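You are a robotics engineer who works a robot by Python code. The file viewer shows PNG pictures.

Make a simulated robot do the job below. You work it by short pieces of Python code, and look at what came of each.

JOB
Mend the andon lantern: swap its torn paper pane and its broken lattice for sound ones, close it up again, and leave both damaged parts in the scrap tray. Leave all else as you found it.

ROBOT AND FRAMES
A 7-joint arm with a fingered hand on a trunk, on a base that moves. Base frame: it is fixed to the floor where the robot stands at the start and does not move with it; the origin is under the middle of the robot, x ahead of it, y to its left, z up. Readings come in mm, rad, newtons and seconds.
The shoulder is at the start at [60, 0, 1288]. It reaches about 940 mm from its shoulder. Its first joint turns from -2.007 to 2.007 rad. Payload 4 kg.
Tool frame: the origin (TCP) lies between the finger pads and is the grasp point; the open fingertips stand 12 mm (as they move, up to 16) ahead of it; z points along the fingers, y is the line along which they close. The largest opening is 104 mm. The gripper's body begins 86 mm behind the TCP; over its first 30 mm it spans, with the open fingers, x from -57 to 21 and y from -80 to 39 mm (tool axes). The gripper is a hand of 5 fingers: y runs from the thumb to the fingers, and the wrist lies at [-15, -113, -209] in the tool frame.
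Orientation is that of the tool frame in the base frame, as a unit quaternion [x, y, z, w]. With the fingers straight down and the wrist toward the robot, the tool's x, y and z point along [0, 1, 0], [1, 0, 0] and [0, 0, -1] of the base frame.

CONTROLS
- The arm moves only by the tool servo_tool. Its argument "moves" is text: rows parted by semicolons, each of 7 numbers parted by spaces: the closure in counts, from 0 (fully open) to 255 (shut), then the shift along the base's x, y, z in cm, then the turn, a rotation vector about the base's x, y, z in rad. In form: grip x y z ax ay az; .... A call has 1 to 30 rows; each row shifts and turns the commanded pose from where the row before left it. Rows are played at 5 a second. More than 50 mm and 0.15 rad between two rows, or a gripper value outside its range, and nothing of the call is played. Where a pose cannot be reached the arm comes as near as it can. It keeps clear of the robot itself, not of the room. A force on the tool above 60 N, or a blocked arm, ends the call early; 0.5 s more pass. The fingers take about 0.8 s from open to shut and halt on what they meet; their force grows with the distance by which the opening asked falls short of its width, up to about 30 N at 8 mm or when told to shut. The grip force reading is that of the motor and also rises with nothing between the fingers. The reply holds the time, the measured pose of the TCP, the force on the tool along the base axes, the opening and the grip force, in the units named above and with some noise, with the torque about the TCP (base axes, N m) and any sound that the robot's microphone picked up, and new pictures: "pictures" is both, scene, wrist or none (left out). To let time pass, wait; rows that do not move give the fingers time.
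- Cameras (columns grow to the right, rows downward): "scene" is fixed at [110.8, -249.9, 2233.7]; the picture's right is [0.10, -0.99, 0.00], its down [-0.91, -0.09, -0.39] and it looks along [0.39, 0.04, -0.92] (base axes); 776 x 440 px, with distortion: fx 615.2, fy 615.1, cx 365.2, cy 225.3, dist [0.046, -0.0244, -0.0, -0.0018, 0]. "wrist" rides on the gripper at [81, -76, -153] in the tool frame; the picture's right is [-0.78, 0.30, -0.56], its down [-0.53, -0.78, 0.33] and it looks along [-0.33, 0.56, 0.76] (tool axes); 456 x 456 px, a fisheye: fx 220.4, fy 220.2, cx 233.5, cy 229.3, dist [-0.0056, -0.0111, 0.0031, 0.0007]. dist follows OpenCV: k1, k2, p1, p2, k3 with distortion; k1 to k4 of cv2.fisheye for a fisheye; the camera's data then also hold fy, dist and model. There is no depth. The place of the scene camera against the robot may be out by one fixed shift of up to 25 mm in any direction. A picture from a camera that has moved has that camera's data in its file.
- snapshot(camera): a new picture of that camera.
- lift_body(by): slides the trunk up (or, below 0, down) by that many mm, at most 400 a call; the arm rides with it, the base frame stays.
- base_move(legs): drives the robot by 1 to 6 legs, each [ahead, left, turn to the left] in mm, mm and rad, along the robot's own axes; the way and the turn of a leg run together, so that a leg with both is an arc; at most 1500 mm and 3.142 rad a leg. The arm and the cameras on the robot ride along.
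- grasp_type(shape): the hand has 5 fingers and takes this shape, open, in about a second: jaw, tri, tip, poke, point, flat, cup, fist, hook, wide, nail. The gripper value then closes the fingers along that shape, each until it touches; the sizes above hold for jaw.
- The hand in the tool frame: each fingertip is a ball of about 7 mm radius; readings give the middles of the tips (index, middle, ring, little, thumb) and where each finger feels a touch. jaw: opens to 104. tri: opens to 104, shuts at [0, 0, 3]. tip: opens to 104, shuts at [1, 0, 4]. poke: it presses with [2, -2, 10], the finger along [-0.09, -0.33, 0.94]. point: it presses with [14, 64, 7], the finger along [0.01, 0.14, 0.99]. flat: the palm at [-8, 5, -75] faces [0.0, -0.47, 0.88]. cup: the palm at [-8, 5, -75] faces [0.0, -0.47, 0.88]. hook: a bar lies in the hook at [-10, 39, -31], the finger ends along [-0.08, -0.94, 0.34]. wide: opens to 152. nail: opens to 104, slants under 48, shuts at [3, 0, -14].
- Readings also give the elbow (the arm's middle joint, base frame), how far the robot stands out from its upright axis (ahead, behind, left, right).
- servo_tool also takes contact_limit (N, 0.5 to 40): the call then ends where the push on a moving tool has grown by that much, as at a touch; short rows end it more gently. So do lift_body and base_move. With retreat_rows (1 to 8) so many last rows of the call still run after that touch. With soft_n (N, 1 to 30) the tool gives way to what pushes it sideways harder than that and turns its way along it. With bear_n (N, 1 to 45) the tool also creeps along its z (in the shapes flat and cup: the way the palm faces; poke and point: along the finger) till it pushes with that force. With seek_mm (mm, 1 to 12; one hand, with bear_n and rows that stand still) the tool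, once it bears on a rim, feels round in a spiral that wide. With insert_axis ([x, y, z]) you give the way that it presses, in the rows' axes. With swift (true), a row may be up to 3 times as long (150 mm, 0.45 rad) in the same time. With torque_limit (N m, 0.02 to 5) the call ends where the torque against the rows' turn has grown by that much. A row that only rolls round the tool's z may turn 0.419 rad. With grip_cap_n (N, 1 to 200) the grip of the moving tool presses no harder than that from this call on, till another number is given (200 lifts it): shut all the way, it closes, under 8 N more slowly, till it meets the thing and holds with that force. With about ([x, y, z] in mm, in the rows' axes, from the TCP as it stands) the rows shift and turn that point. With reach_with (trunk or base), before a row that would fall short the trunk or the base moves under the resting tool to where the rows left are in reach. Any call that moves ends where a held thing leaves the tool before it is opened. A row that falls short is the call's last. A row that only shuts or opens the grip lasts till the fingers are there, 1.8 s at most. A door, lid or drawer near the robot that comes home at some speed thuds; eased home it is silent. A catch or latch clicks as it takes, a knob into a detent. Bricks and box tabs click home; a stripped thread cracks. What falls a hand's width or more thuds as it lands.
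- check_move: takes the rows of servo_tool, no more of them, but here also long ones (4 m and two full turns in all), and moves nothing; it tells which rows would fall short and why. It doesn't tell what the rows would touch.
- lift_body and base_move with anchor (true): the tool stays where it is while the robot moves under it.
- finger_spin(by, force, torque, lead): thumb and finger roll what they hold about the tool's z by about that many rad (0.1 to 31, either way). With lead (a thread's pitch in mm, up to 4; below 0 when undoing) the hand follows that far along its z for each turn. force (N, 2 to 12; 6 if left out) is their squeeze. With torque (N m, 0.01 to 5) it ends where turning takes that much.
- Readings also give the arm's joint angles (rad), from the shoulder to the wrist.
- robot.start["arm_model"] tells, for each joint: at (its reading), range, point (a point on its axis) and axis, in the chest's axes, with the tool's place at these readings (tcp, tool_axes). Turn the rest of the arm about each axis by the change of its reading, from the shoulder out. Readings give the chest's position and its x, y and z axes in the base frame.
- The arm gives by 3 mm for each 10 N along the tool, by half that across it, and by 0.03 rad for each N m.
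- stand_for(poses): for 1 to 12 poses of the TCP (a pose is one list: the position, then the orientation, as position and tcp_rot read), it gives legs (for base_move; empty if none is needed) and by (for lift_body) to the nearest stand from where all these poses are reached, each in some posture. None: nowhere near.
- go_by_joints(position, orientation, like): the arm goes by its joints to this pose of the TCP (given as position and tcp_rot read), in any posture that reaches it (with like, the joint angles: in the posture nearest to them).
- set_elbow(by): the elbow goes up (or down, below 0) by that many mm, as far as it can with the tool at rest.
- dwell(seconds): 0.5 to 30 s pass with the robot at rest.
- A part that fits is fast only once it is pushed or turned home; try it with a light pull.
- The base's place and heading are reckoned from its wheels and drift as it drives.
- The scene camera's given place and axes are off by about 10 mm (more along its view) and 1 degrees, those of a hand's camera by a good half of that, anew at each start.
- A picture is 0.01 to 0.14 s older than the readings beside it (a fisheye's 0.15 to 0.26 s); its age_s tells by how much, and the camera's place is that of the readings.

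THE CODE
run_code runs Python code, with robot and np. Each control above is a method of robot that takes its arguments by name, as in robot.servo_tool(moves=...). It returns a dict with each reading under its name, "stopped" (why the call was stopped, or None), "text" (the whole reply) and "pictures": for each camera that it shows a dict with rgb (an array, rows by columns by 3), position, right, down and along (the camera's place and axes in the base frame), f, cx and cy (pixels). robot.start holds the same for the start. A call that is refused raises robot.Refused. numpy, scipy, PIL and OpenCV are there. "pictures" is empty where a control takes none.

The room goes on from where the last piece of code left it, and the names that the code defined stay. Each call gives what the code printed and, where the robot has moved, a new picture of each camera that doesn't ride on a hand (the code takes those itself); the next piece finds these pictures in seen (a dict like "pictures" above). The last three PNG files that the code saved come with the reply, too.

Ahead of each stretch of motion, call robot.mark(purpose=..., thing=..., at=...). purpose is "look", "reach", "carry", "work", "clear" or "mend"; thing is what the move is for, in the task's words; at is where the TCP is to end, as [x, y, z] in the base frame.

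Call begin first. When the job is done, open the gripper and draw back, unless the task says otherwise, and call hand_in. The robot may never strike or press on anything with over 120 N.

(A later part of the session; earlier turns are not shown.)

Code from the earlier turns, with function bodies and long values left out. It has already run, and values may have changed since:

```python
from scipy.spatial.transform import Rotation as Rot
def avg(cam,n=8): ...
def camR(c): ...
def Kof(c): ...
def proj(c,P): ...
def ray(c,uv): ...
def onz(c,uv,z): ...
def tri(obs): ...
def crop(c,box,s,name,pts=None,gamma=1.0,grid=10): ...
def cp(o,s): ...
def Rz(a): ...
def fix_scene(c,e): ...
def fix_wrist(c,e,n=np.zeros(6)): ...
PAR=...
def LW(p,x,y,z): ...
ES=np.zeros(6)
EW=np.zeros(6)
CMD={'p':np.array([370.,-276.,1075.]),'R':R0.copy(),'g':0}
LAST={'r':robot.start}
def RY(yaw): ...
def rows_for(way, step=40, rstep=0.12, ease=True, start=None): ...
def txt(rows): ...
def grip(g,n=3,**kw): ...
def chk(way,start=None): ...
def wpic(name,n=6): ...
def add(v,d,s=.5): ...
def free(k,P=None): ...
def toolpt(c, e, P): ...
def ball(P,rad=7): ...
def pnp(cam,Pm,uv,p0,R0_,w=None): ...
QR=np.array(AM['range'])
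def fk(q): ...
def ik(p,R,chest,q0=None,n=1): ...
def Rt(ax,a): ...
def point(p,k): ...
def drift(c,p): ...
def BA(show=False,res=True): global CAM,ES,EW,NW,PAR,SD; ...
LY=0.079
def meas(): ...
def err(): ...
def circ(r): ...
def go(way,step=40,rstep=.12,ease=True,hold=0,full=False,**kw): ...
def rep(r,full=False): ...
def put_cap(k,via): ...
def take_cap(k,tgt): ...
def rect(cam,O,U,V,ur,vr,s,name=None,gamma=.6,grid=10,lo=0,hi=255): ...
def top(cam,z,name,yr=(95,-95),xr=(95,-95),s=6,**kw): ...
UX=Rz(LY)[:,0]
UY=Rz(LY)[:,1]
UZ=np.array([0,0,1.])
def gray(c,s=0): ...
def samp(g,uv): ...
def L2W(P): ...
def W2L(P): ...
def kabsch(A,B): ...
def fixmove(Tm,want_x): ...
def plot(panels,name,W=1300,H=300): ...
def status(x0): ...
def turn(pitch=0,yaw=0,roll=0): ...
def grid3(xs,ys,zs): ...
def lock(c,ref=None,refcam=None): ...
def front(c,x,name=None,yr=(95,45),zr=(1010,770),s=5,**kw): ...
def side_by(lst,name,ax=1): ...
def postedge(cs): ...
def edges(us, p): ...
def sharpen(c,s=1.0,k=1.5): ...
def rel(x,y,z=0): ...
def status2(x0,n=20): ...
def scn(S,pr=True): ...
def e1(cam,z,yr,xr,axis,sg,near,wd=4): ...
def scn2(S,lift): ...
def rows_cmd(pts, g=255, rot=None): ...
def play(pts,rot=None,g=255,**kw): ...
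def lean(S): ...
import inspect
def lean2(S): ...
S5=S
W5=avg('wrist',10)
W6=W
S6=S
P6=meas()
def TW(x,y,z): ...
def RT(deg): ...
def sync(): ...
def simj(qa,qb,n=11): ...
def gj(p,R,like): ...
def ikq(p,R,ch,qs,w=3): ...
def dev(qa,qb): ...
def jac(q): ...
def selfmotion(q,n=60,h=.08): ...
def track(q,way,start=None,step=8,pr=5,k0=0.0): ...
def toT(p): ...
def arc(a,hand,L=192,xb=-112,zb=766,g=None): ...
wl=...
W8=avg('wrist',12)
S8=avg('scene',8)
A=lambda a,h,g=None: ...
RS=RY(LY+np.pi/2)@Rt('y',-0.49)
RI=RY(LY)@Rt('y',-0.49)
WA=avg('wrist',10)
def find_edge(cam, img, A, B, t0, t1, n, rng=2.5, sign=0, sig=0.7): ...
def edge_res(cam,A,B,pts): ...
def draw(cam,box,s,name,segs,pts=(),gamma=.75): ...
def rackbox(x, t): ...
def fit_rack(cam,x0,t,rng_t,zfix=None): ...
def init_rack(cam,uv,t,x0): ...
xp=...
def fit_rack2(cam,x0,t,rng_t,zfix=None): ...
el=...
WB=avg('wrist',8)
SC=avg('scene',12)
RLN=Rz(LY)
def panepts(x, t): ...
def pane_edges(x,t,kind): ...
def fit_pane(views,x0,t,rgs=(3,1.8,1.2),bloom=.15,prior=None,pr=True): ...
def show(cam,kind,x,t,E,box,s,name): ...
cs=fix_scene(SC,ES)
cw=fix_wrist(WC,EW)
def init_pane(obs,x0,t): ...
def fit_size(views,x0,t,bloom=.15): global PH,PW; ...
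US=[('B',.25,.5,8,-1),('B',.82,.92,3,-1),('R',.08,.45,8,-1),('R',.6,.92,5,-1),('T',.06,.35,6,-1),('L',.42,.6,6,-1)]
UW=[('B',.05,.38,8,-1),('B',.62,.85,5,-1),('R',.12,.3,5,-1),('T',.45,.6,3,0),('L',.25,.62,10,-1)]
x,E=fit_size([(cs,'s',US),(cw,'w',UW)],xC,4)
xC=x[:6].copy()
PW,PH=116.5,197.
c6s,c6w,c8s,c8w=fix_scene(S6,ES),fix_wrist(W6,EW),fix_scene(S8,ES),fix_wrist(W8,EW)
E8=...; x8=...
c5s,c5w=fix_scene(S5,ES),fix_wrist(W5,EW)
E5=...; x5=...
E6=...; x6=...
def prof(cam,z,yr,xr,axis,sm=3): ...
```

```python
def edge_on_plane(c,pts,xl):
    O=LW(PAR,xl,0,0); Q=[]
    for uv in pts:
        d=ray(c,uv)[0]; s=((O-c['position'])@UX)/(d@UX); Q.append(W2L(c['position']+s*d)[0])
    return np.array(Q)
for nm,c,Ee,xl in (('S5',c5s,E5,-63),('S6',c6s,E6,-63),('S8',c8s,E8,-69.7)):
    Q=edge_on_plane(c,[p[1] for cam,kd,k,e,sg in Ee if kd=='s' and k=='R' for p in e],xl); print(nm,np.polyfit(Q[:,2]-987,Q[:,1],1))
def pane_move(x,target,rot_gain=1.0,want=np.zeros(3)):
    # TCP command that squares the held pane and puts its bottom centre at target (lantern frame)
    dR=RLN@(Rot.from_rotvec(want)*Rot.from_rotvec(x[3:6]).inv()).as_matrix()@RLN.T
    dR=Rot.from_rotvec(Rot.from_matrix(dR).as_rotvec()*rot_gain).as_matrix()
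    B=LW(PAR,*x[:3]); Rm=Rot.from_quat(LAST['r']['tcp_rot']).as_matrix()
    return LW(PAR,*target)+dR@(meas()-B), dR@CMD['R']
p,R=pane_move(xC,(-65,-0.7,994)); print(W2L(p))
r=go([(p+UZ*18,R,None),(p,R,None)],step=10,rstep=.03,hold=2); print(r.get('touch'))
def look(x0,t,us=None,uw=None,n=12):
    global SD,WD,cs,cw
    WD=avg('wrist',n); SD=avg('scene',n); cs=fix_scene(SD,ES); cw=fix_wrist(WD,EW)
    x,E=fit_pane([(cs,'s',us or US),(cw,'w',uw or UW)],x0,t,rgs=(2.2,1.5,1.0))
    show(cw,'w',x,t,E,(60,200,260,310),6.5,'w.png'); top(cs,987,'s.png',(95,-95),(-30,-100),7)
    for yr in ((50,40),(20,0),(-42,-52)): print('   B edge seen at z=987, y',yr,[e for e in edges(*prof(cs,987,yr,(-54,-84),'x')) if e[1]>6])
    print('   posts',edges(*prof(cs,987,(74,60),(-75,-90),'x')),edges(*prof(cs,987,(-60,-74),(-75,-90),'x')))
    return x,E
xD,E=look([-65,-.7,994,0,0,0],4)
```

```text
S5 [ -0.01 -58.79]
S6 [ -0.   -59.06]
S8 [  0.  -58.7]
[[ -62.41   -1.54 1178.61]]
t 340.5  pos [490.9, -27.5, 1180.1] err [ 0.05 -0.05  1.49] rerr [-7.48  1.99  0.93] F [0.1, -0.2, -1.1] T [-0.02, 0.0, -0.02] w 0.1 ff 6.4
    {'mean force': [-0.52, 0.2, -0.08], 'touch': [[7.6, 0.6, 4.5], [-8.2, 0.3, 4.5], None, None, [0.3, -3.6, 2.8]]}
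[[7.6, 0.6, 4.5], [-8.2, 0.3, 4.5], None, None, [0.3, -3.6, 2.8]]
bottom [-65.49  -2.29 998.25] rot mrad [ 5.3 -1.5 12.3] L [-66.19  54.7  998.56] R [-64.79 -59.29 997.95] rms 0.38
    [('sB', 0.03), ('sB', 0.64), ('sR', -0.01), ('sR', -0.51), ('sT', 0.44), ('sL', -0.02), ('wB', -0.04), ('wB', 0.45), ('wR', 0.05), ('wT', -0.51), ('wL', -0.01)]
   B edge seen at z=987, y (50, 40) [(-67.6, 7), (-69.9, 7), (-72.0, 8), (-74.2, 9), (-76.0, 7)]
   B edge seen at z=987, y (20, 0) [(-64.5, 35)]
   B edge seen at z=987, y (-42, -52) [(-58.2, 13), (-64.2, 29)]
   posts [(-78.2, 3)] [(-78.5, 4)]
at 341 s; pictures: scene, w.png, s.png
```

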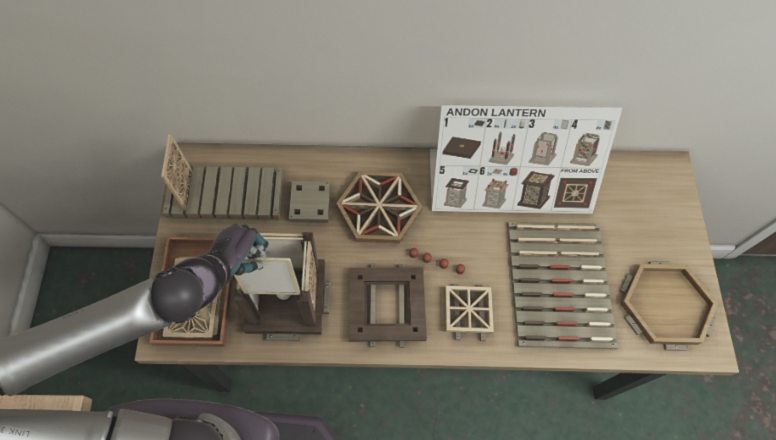

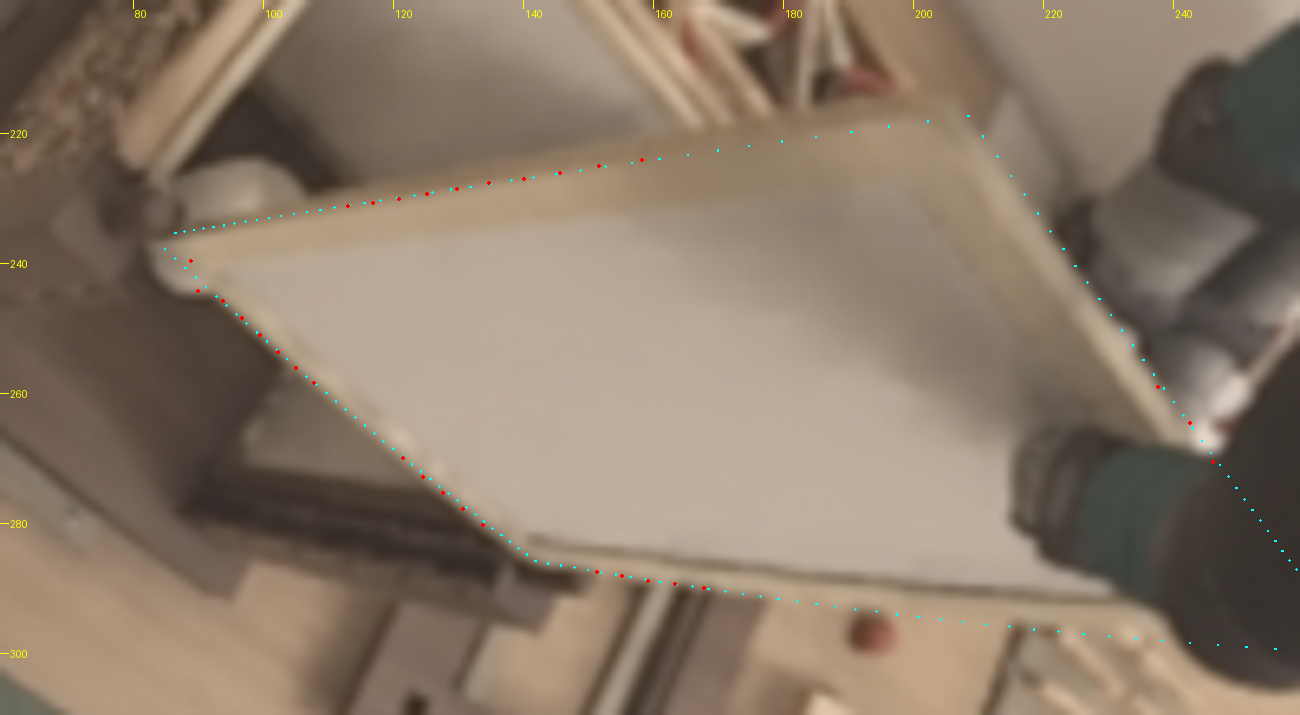

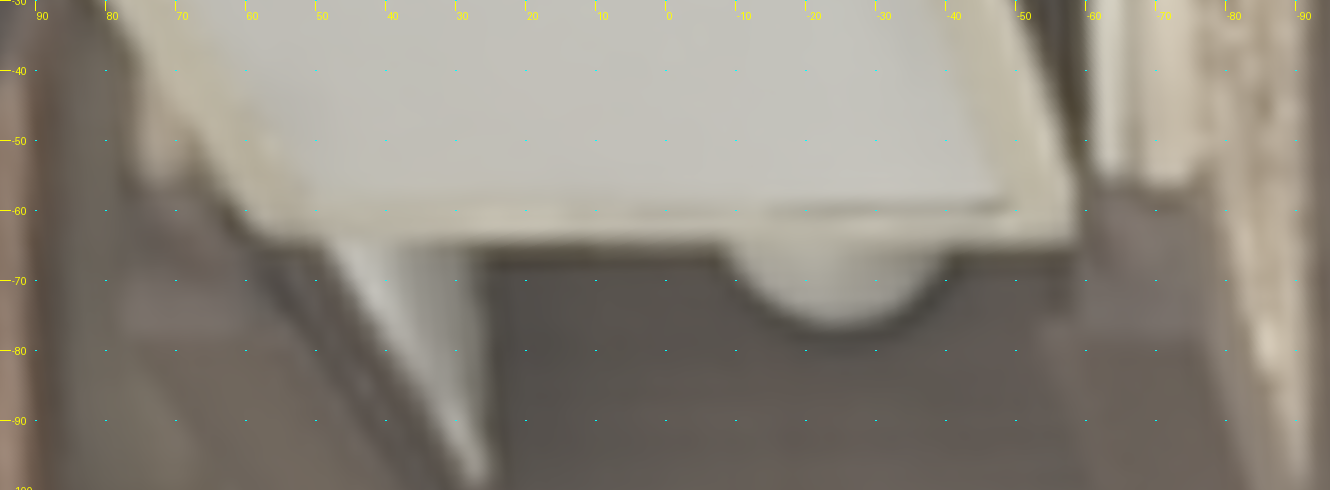

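```python
def scene_meas(cs,x,t,pr=True):
    sg=pane_edges(x,t,'s'); o={}
    for k,segs,xl in (('R',((.06,.45,10),(.6,.92,5)),x[0]+t/2),('L',((.42,.6,6),),x[0]-t/2)):
        pts=[p[1] for a,b,n in segs for p in find_edge(cs,cs['rgb'],*sg[k],a,b,n,1.8,-1)]
        Q=edge_on_plane(cs,pts,xl); o[k]=np.polyfit(Q[:,2]-x[2],Q[:,1],1) if k=='R' else Q[:,1:].mean(0)
    pts=[p[1] for a,b,n in ((.2,.52,10),(.85,.93,4)) for p in find_edge(cs,cs['rgb'],*sg['B'],a,b,n,1.8,-1)]
    Q=np.array([W2L(onz(cs,uv,x[2])[0])[0] for uv in pts]); o['B']=np.polyfit(Q[:,1],Q[:,0],1)
    pts=[p[1] for p in find_edge(cs,cs['rgb'],*sg['T'],.06,.35,8,1.8,-1)]
    Q=np.array([W2L(onz(cs,uv,x[2]+PH)[0])[0] for uv in pts]); o['T']=Q[:,0].mean()
    if pr: print('R slope mrad %.1f y0 %.2f | L %s | B slope mrad %.1f x0 %.2f | T inner x %.2f'%(o['R'][0]*1e3,o['R'][1],o['L'],o['B'][0]*1e3,o['B'][1],o['T']))
    return o
o=scene_meas(cs,np.array([-65,-.7,995.5,0,0,0]),4)
```

```text
R slope mrad 2.9 y0 -60.91 | L [  56.26 1093.71] | B slope mrad 9.4 x0 -67.05 | T inner x -61.47
at 341 s; pictures: none, as the robot has not moved
```

```python
PD=meas(); ZB=lambda: 995.5+meas()[2]-PD[2]
r=go([(CMD['p']+UY*2.0-UZ*6,None,None)],step=3,hold=3)
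def look2(xg,t,n=12,box=(62,205,162,305)):
    global SD,WD,cs,cw
    WD=avg('wrist',n); SD=avg('scene',n); cs=fix_scene(SD,ES); cw=fix_wrist(WD,EW)
    print('bottom z',round(ZB(),1)); o=scene_meas(cs,np.array([xg,-.7,ZB(),0,0,0]),t)
    print('   B',[[e for e in edges(*prof(cs,ZB(),yr,(-54,-84),'x')) if e[1]>15] for yr in ((22,12),(10,-5),(-42,-52))],'posts',edges(*prof(cs,987,(74,60),(-75,-90),'x')),edges(*prof(cs,987,(-60,-74),(-75,-90),'x')))
    crop(WD,box,11,'w.png',gamma=.55); top(cs,987,'s.png',(95,-95),(-30,-100),7); return o
o=look2(-65,4)
```

```text
t 342.0  pos [491.4, -25.6, 1174.0] err [ 0.71 -0.14  1.39] rerr [-7.21  2.37  2.23] F [1.4, -0.8, -0.1] T [0.01, 0.0, 0.0] w 0.1 ff 5.8
    {'mean force': [-0.2, 0.63, -0.04], 'touch': [[7.9, 1.1, 4.3], [-9.1, 1.1, 4.1], None, None, [-0.2, -2.7, 2.8]]}
bottom z 989.4
R slope mrad -0.9 y0 -58.18 | L [  58.49 1084.62] | B slope mrad 0.2 x0 -66.80 | T inner x -60.16
   B [[(-66.1, 33)], [(-65.8, 29), (-67.5, 29)], [(-66.9, 31)]] posts [(-78.4, 3)] [(-78.5, 4)]
at 342 s; pictures: scene, w.png, s.png
```

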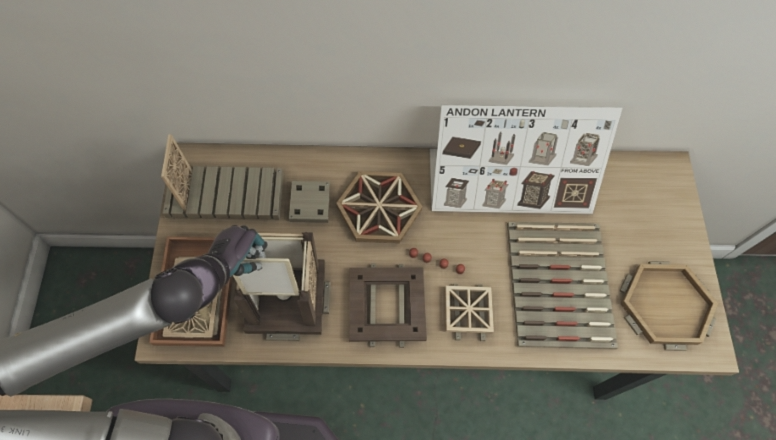

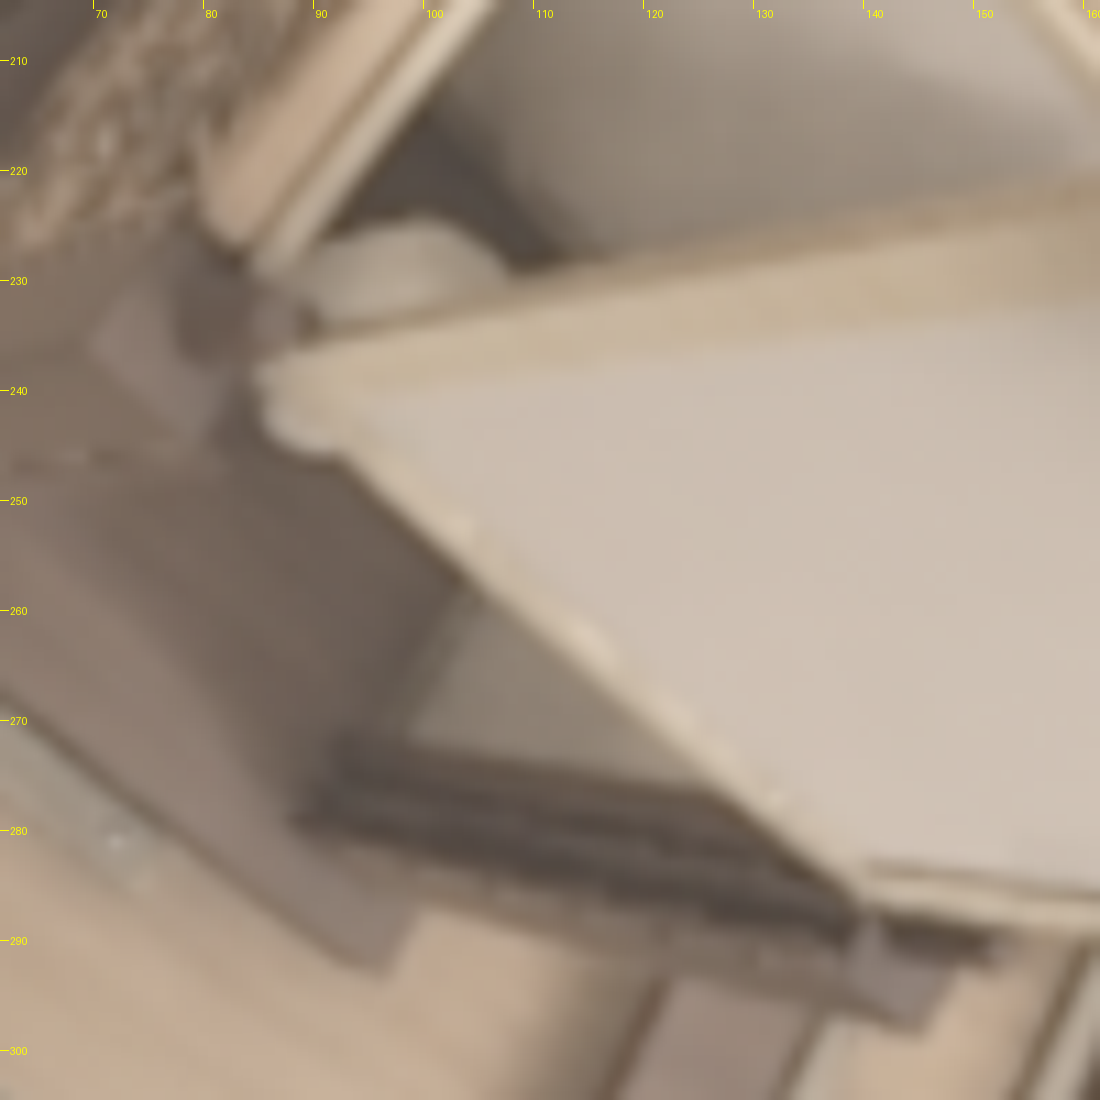

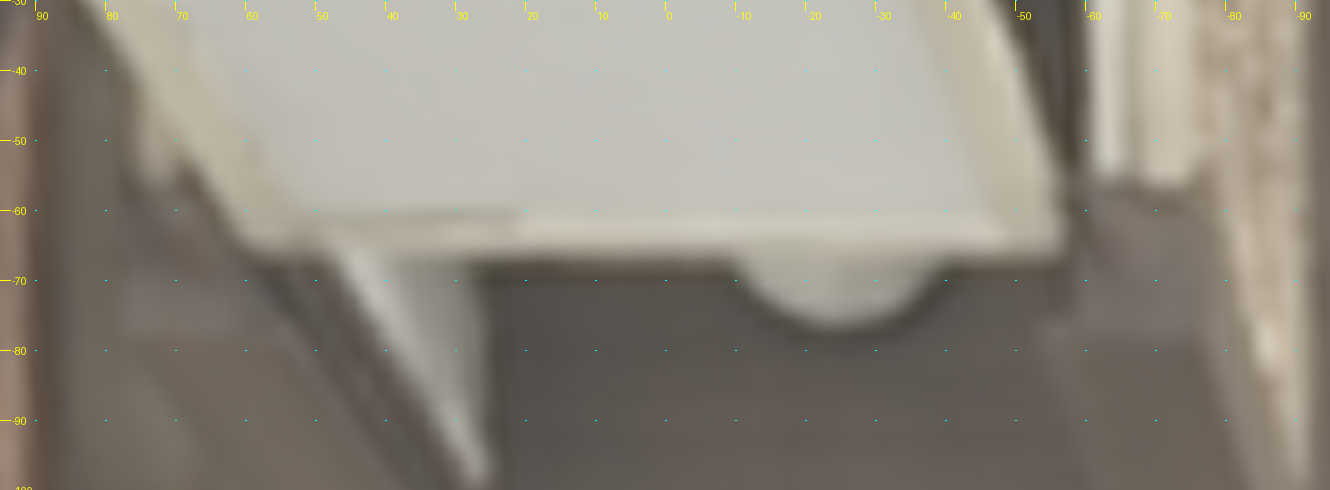

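```python
p=CMD['p']-UX*.4-UY*.6
r=go([(p-UZ*1.5,None,None),(p-UZ*11,None,None)],step=2,hold=3,contact_limit=2.5); print(r.get('touch'))
o=look2(-65,4)
```

```text
t 344.4  pos [492.6, -26.8, 1163.7] err [ 2.26 -0.71  2.09] rerr [-7.21  2.37  2.23] F [0.1, 0.5, -0.2] T [0.0, 0.01, 0.02] w 0.1 ff 6.1
    {'mean force': [-0.28, -0.19, -0.29], 'touch': [[8.3, 1.1, 4.2], [-8.0, 1.2, 4.7], None, None, [0.3, -2.7, 2.6]]}
[[8.3, 1.1, 4.2], [-8.0, 1.2, 4.7], None, None, [0.3, -2.7, 2.6]]
bottom z 979.1
R slope mrad -4.4 y0 -58.35 | L [  58.38 1074.46] | B slope mrad 0.7 x0 -67.48 | T inner x -61.38
   B [[(-67.0, 29), (-68.6, 24)], [(-68.5, 30)], [(-67.8, 24)]] posts [(-78.4, 3)] [(-78.5, 4)]
at 344 s; pictures: scene, w.png, s.png
```

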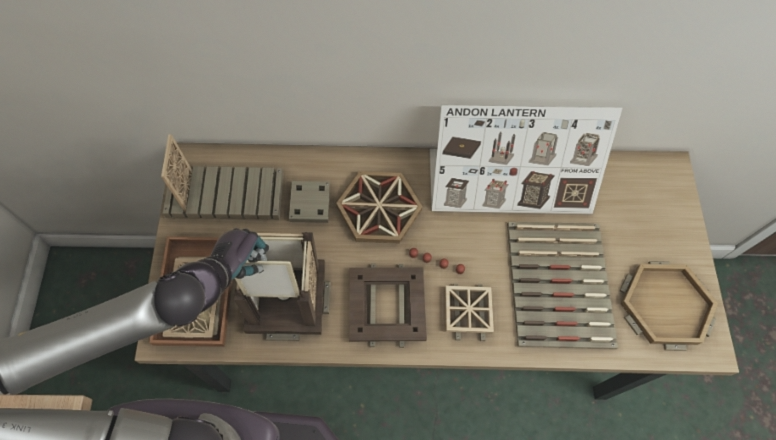

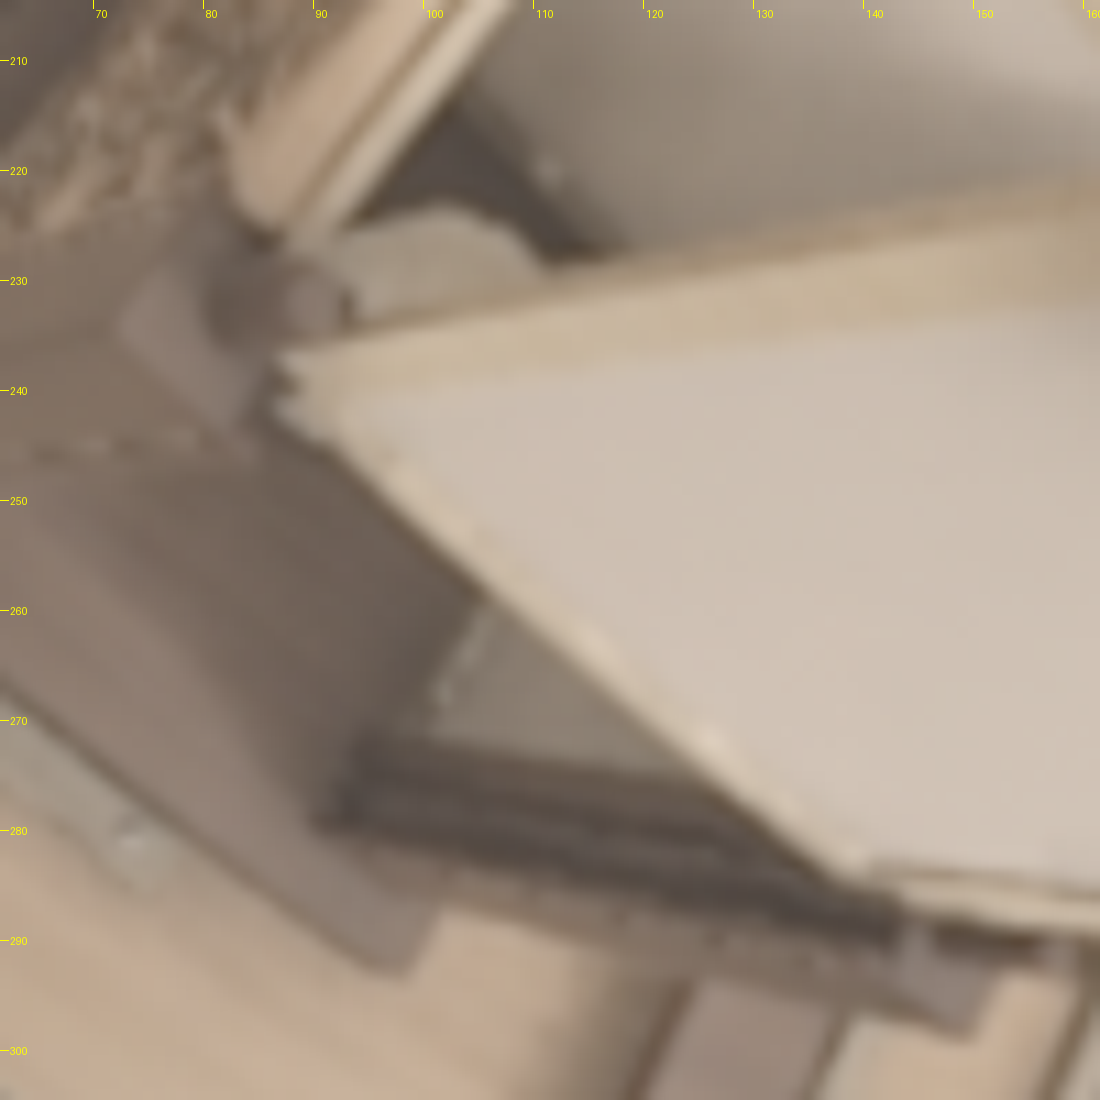

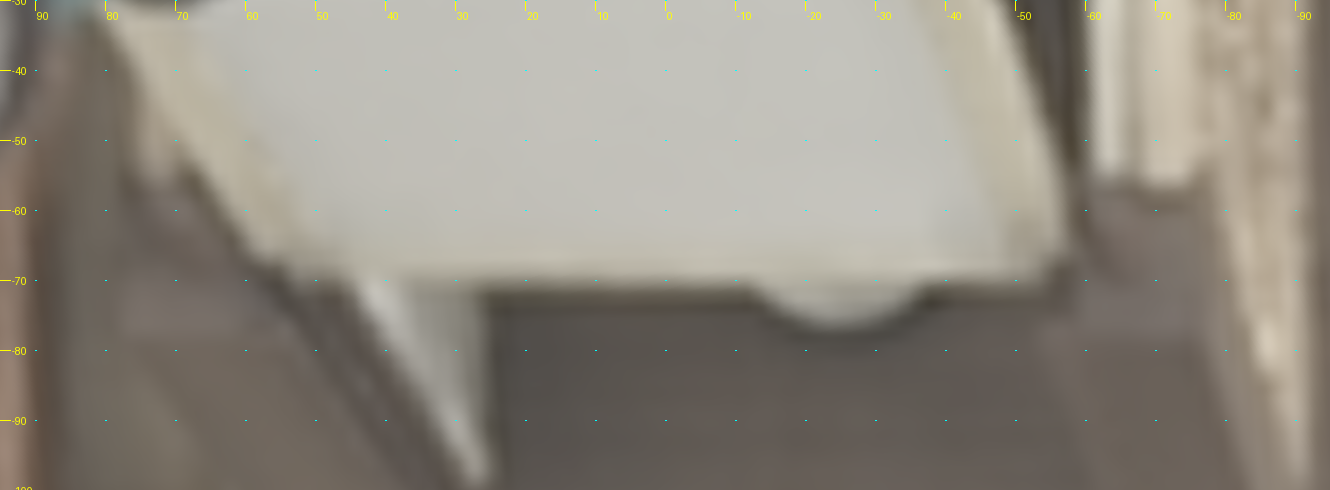

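```python
p=CMD['p']-UX*1.3; zt=CMD['p'][2]-(ZB()-790)
r=go([(np.r_[p[:2],CMD['p'][2]-30],None,None),(np.r_[p[:2],zt+6],None,None)],step=7,contact_limit=3.5); print(r.get('touch'),ZB())
if not r['stopped']:
    r=go([(np.r_[p[:2],zt-1.5],None,None)],step=2,hold=2,contact_limit=2.5); print(r.get('touch'),ZB())
W=avg('wrist',5); S=avg('scene',5); lean(S); scn(S)
crop(W,(60,130,300,350),5,'w.png',gamma=.7,grid=20); crop(S,(215,215,345,350),7,'s.png',gamma=.7)
```

```text
t 352.6  pos [489.3, -26.7, 979.4] err [ 0.26 -0.51  0.89] rerr [-7.21  2.37  2.23] F [0.3, 0.3, 0.0] T [0.0, 0.04, 0.01] w 0.1 ff 6.2
    {'touch': [[7.7, 0.5, 4.5], [-8.1, 0.5, 4.7], None, None, [0.7, -2.7, 3.4]]}
[[7.7, 0.5, 4.5], [-8.1, 0.5, 4.7], None, None, [0.7, -2.7, 3.4]] 794.8000000000002
t 354.2 STOP stopped in row 6: the force on the tool changed by as much as was aske pos [490.8, -27.0, 977.0] err [ 1.76 -0.81  0.  ] rerr [-7.21  2.37  2.23] F [0.2, 0.4, 0.2] T [0.05, -0.03, 0.0] w 0.1 ff 6.2
    {'touch': [[7.5, 0.3, 4.4], [-7.9, 0.9, 4.4], None, None, [1.0, -2.4, 3.0]]}
[[7.5, 0.3, 4.4], [-7.9, 0.9, 4.4], None, None, [1.0, -2.4, 3.0]] 792.4000000000001
near R post lean -0.6 far R post lean -0.8
{'Llat_end': 57.22, 'Lpap_end': 57.13, 'FLpost': 79.04, 'FRpost': 78.61, 'Rlat_end': 57.4, 'Rpap_end': 57.61, 'Llat_outf': 74.88, 'Rpap_inf': -61.32, 'Llat_outn': 80.98, 'Rpap_inn': -61.01}
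at 354 s; pictures: scene, w.png, s.png
```

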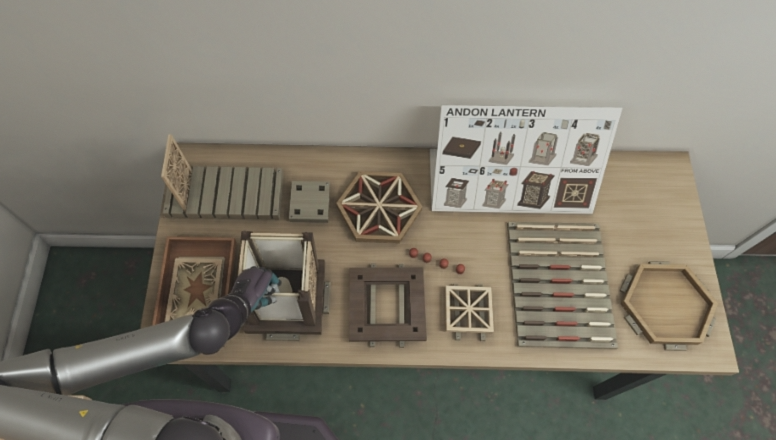

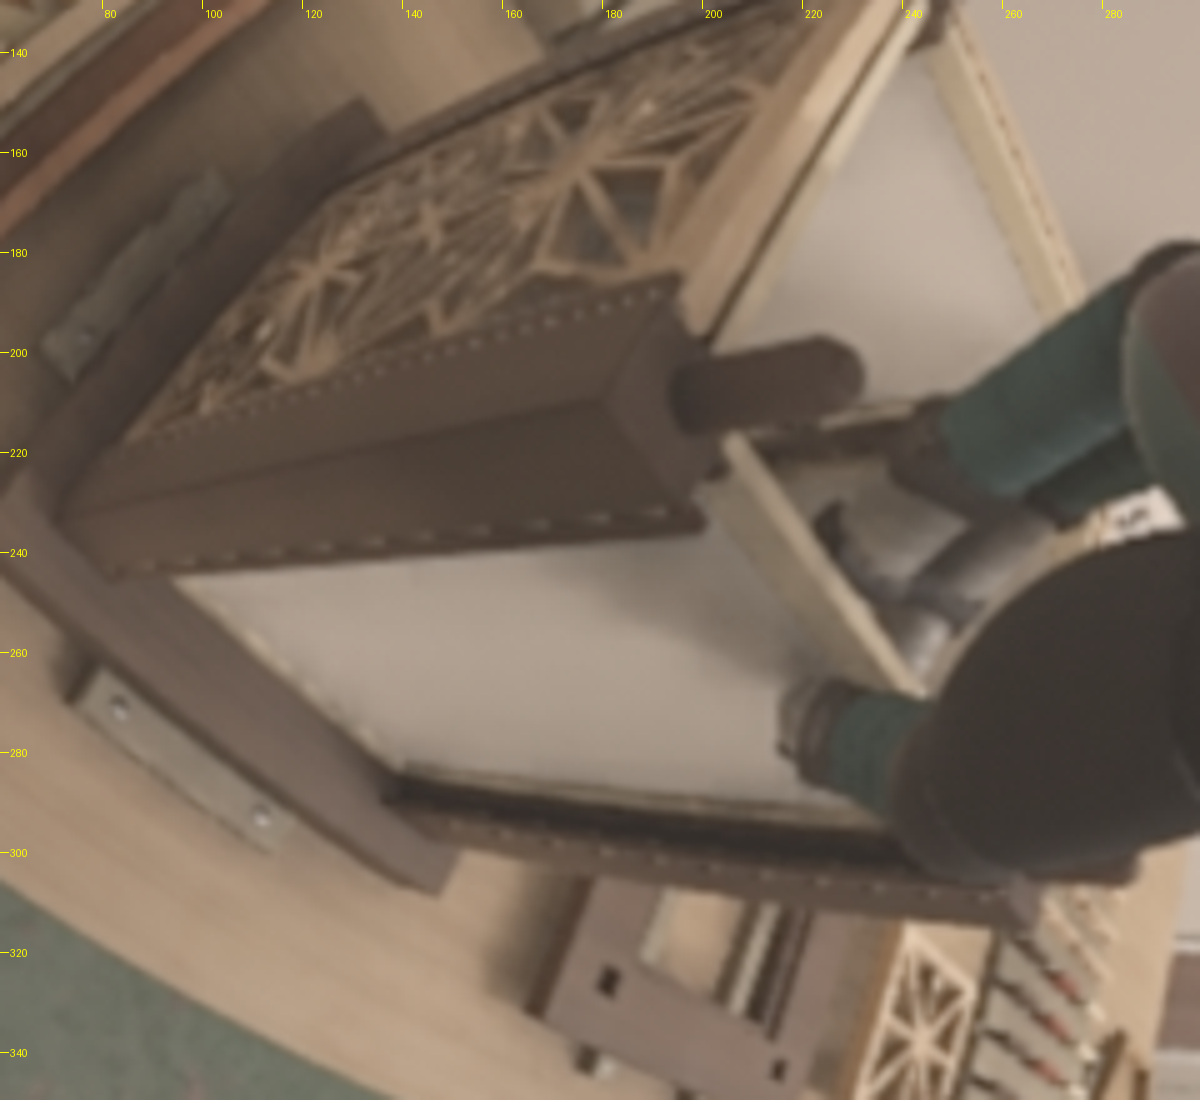

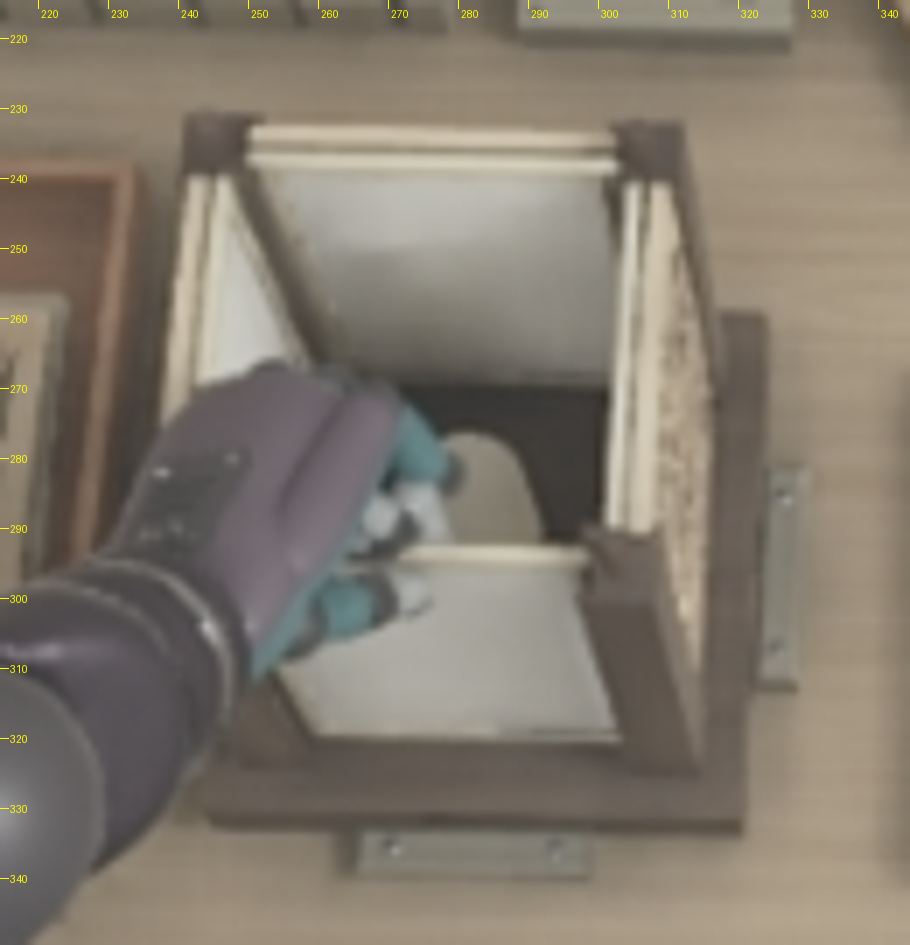

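```python
cA,cB=fix_wrist(WA,EW),fix_wrist(WB,EW)
xl2,_=fit_rack2(cA,xl,6,[(.04,.8),(.3,.95),(.04,.4)],965); xl3,_=fit_rack2(cB,xl2,6,[(.04,.8),(.45,.95),(.04,.4)],965); xp2,_=fit_rack2(cA,xp,4,[(.04,.8),(.05,.72),(.13,.33)],965)
PLG=np.array([807.5,276.3,955.0])
robot.mark(purpose='clear',thing='sound paper pane',at=list(CMD['p']+UZ*60))
p=CMD['p'].copy(); r=grip(208,n=2)
robot.mark(purpose='reach',thing='sound lattice',at=list(PLG))
wl=[(p+UZ*30,None,None),(p+UZ*70+UY*10+UX*10,None,None),(np.array([610,130,1080]),RY(LY+.75)@Rt('y',-0.49),None),(PLG+[-40,-8,85],RS,None),(PLG+[-3,0,40],RS,205)]
track(r['joint angles'],wl,pr=15)
r=go(wl,step=35,rstep=.12,hold=1); print(r['joint angles'])
WA2=avg('wrist',8); S=avg('scene',8); lean(S); scn(S); c=fix_scene(S,ES); SP=S
print('paper top',[edges(*prof(c,987,yr,(-52,-84),'x')) for yr in ((48,35),(-35,-48))])
cA2=fix_wrist(WA2,EW); xl4,el=fit_rack2(cA2,xl2,6,[(.04,.8),(.05,.7),(.15,.45)],965); fit_rack2(cA2,xl4,6,[(.04,.8),(.05,.7),(.15,.45)],None)
draw(cA2,(55,190,255,330),6,'w.png',rackbox(xl4,6),el); crop(S,(215,215,345,350),7,'s.png',gamma=.7)
```

```text
Traceback (most recent call last):
  File "code127", line 2, in <module>
    xl2,_=fit_rack2(cA,xl,6,[(.04,.8),(.3,.95),(.04,.4)],965); xl3,_=fit_rack2(cB,xl2,6,[(.04,.8),(.45,.95),(.04,.4)],965); xp2,_=fit_rack2(cA,xp,4,[(.04,.8),(.05,.72),(.13,.33)],965)
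          ~~~~~~~~~^^^^^^^^^^^^^^^^^^^^^^^^^^^^^^^^^^^^^^^^^^
  File "code114", line 4, in fit_rack2
    sg=rackbox(x,t); E=[find_edge(cam,img,A,B,*rt,10,rg) for (A,B),rt in zip(sg,rng_t)]
  File "code113", line 28, in rackbox
    R=Rz(x[3])@Rt('x',x[4]); f=lambda u,n,h: np.array(x[:3])+R@np.array([u*PW/2,n*t/2,-h*PH])
         ~^^^
IndexError: too many indices for array: array is 0-dimensional, but 1 were indexed
at 354 s; pictures: none, as the robot has not moved
```

```python
xl0=np.array([810.05,272.84,964,.07,-.03])
xl2,_=fit_rack2(cA,xl0,6,[(.04,.8),(.3,.95),(.04,.4)],965); xl3,_=fit_rack2(cB,xl2,6,[(.04,.8),(.45,.95),(.04,.4)],965); xp2,_=fit_rack2(cA,xp,4,[(.04,.8),(.05,.72),(.13,.33)],965)
PLG=np.array([807.5,276.3,955.0])
robot.mark(purpose='clear',thing='sound paper pane',at=list(CMD['p']+UZ*60))
p=CMD['p'].copy(); r=grip(208,n=2)
robot.mark(purpose='reach',thing='sound lattice',at=list(PLG))
wl=[(p+UZ*30,None,None),(p+UZ*70+UY*10+UX*10,None,None),(np.array([610,130,1080]),RY(LY+.75)@Rt('y',-0.49),None),(PLG+[-40,-8,85],RS,None),(PLG+[-3,0,40],RS,205)]
qe=track(r['joint angles'],wl,pr=15)
assert np.min(np.minimum(qe-QR[:,0],QR[:,1]-qe))>.15
r=go(wl,step=35,rstep=.12,hold=1); print(r['joint angles'])
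WA2=avg('wrist',8); S=avg('scene',8); lean(S); scn(S); c=fix_scene(S,ES); SP=S
print('paper top',[edges(*prof(c,987,yr,(-52,-84),'x')) for yr in ((48,35),(-35,-48))])
cA2=fix_wrist(WA2,EW); xl4,el=fit_rack2(cA2,xl2,6,[(.04,.8),(.05,.7),(.15,.45)],965); fit_rack2(cA2,xl4,6,[(.04,.8),(.05,.7),(.15,.45)],None)
draw(cA2,(55,190,255,330),6,'w.png',rackbox(xl4,6),el); crop(S,(215,215,345,350),7,'s.png',gamma=.7)
```

```text
[812.5 273.3 965. ] yaw,lean mrad [ 72. -25.] rms 0.17
[811.5 273.2 965. ] yaw,lean mrad [ 71. -25.] rms 0.18
[808.5 310.9 965. ] yaw,lean mrad [ 71. -31.] rms 0.37
t 355.8  pos [490.8, -27.0, 977.2] err [ 1.76 -0.81  0.2 ] rerr [-7.21  2.37  2.23] F [-0.1, -0.1, -0.3] T [0.0, -0.02, 0.0] w 18.8 ff 0.1
    {'mean force': [-0.3, -0.1, 0.0]}
   tips [[9.7, 16.9, 3.8], [-8.1, 17.2, 3.8], [-24.7, -7.0, -56.4], [-36.6, -8.5, -64.2], [0.3, -16.5, 2.8]]
[ 526.   20. 1055.] [-1.42  1.4  -1.34  2.4  -0.75 -0.79  1.31] e 0.0 elbow [ 197.  344. 1338.]
[ 595.  111. 1076.] [-1.37  1.38 -1.42  2.18 -0.86 -0.99  1.12] e 0.0 elbow [ 213.  339. 1345.]
[ 678.  190. 1063.] [-1.16  1.43 -1.39  1.82 -0.85 -1.2   0.91] e 0.0 elbow [ 282.  321. 1328.]
[ 764.  265. 1041.] [-0.88  1.52 -1.35  1.28 -0.88 -1.35  0.8 ] e 0.0 elbow [ 366.  273. 1299.]
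[804. 276. 995.] [-0.76  1.61 -1.32  1.02 -0.85 -1.25  0.84] e 0.0 elbow [ 399.  242. 1267.]
t 360.9  pos [805.7, 275.0, 993.4] err [ 1.2 -1.3 -1.6] rerr [1.34 3.01 5.88] F [0.7, -0.2, -0.1] T [-0.03, 0.04, -0.03] w 19.3 ff 0.0
[-0.754, 1.588, -1.312, 1.023, -0.878, -1.257, 0.829]
near R post lean -0.6 far R post lean -0.8
{'Llat_end': 57.16, 'Lpap_end': 57.13, 'FLpost': 79.15, 'FRpost': 78.63, 'Rlat_end': 57.42, 'Rpap_end': 57.46, 'Llat_outf': 74.87, 'Rpap_inf': -61.34, 'Llat_outn': 75.22, 'Rpap_inn': -61.02}
paper top [[(-57.2, 2), (-62.0, -23), (-66.4, 24), (-69.2, -2), (-71.1, -3), (-76.6, 5), (-78.4, 5), (-80.8, 4), (-82.8, 4)], [(-58.1, 4), (-62.0, -35), (-65.6, 16), (-69.8, -5)]]
[809.2 273.8 965. ] yaw,lean mrad [ 74. -27.] rms 0.37
[808.2 273.  966.3] yaw,lean mrad [ 79. -27.] rms 0.09
at 361 s; pictures: scene, w.png, s.png
```

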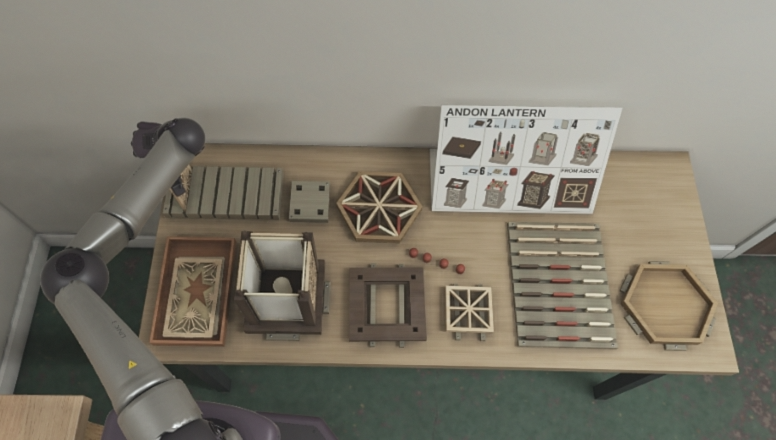

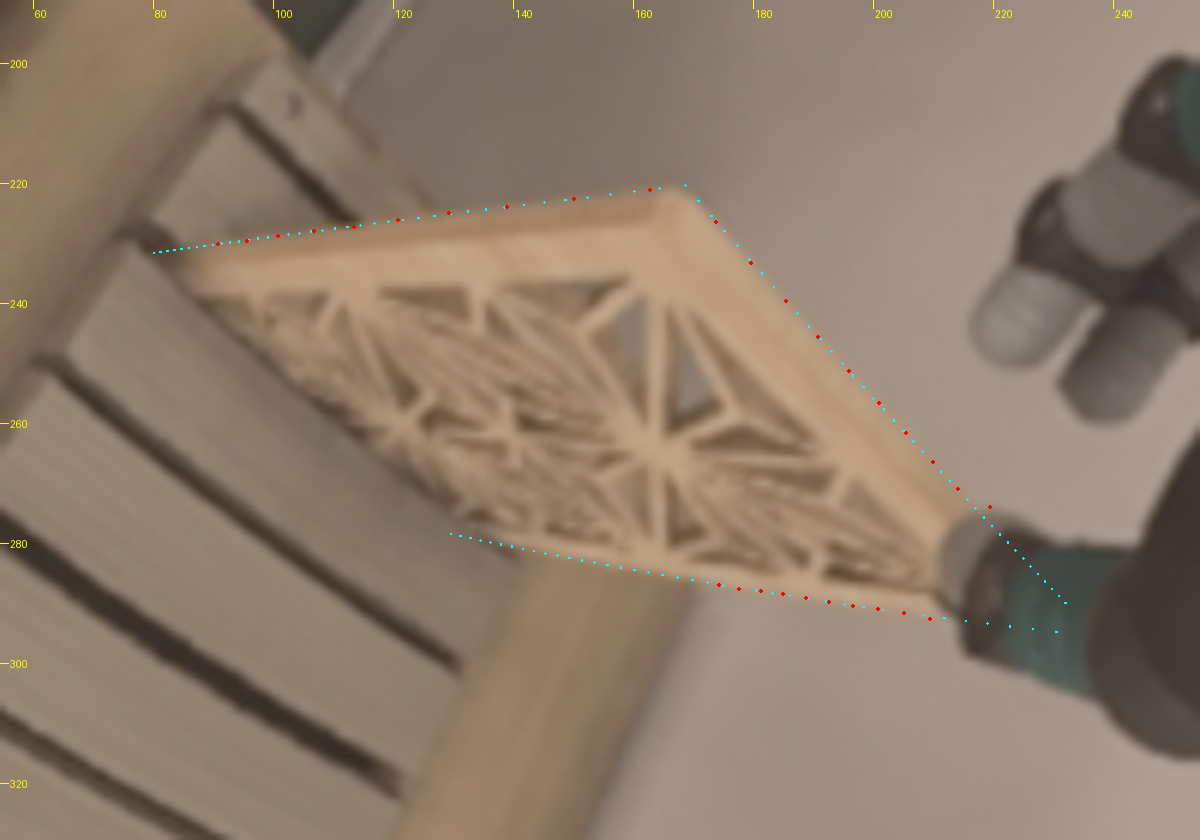

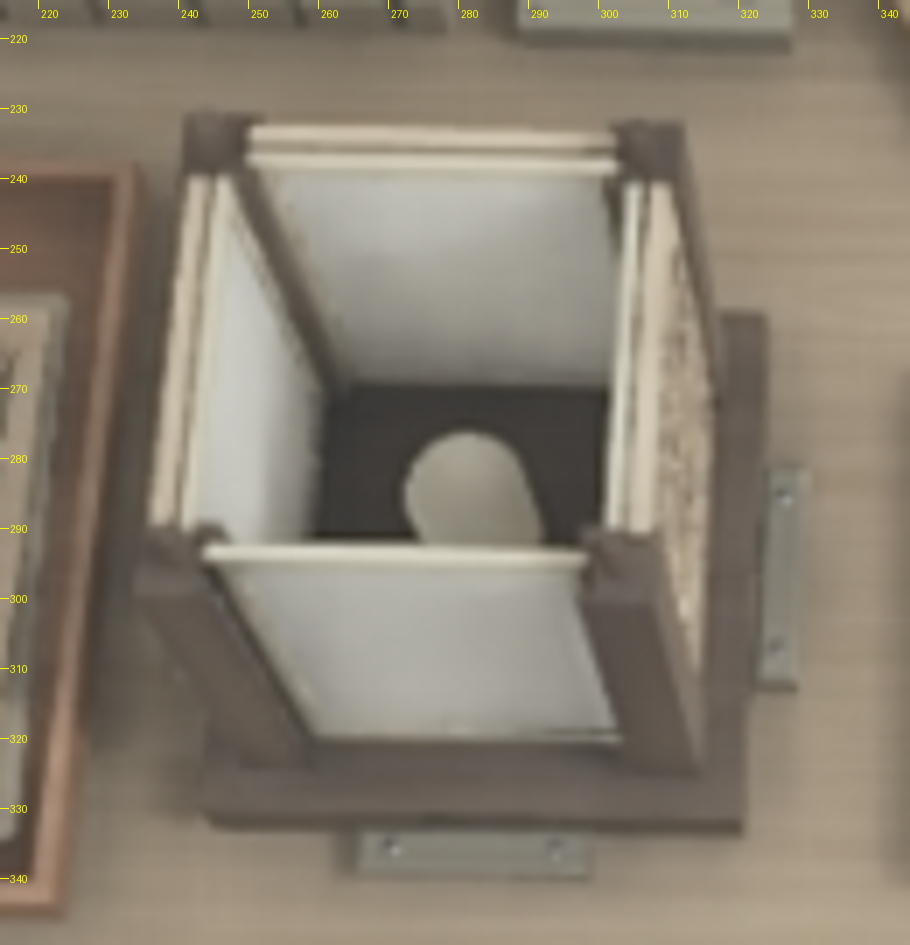

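```python
PLG=np.array([806.5,276.6,955.0])
r=go([(PLG+[0,0,22],RS,212),(PLG,RS,217)],step=12,contact_limit=4,grip_cap_n=8); print(r.get('touch'))
assert not r['stopped']
r=grip(255,n=3,grip_cap_n=8); print(r.get('touch'))
assert r['touch'][0] and r['touch'][1] and r['touch'][4]
robot.mark(purpose='carry',thing='sound lattice',at=list(LW(PAR,-69,0,1003)))
r=go([(PLG+[0,1.0,45],None,None)],step=12); print(r.get('touch'))
RI2=Rot.from_rotvec(RLN@np.array([0.02,-0.03,0.02])).as_matrix()@RI
wc=[(np.array([775,275,1090]),RS,None),(np.array([690,245,1180]),RY(LY+1.3)@Rt('y',-0.49),None),(np.array([585,110,1228]),RY(LY+.6)@Rt('y',-0.49),None),(LW(PAR,-62,12,1225),RI2,None),(LW(PAR,-67,0,1200),RI2,None)]
r=go(wc,step=30,rstep=.1,hold=2); print(r['joint angles'],r.get('touch'),r['fingertips'])
WC2=avg('wrist',14); SC2=avg('scene',12)
crop(WC2,(60,200,260,310),6.5,'w.png',gamma=.7,grid=10); crop(SC2,(215,235,320,310),10,'s.png',gamma=.7)
```

```text
t 363.2  pos [807.8, 276.0, 955.6] err [ 1.3 -0.6  0.6] rerr [-0.6   2.93  5.4 ] F [0.1, 0.0, 0.2] T [-0.02, 0.03, 0.02] w 15.7 ff 0.0
None
t 365.0  pos [807.7, 275.9, 955.4] err [ 1.2 -0.7  0.4] rerr [1.34 3.01 5.88] F [-0.4, -0.3, -0.1] T [-0.01, -0.02, 0.0] w 2.5 ff 8.4
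    {'mean force': [0.08, 0.21, 0.24], 'touch': [[9.5, 1.4, 4.3], [-8.4, 2.1, 3.3], None, None, [-0.5, -4.0, 3.9]]}
   tips [[8.9, 6.8, 3.6], [-7.9, 6.5, 3.6], [-24.7, -6.6, -63.7], [-36.2, -7.4, -69.1], [0.0, -10.8, 2.6]]
[[9.5, 1.4, 4.3], [-8.4, 2.1, 3.3], None, None, [-0.5, -4.0, 3.9]]
t 366.7  pos [807.6, 276.5, 999.5] err [ 1.1 -1.1 -0.5] rerr [-0.6   2.93  5.4 ] F [0.8, -0.4, -0.3] T [0.0, 0.01, 0.02] w 1.9 ff 7.8
    {'touch': [[8.7, 2.5, 4.1], [-7.4, 1.5, 4.5], None, None, [-0.7, -3.9, 3.3]]}
[[8.7, 2.5, 4.1], [-7.4, 1.5, 4.5], None, None, [-0.7, -3.9, 3.3]]
t 372.7  pos [489.0, -25.8, 1201.1] err [2.85 0.48 1.1 ] rerr [-2.66 -0.47  4.54] F [0.9, 0.5, 0.5] T [0.01, 0.0, 0.01] w 2.7 ff 7.9
    {'mean force': [0.11, -0.11, -0.32], 'touch': [[8.4, 1.7, 4.2], [-8.3, 1.2, 4.0], None, None, [-0.5, -3.5, 2.9]]}
[-1.463, 1.351, -1.974, 2.426, -1.513, -1.011, 1.73] [[8.4, 1.7, 4.2], [-8.3, 1.2, 4.0], None, None, [-0.5, -3.5, 2.9]] [[8.9, 6.8, 3.6], [-7.9, 6.5, 3.6], [-24.9, -3.7, -64.9], [-36.8, -5.3, -69.7], [0.6, -9.6, 1.9]]
at 373 s; pictures: scene, w.png, s.png
```

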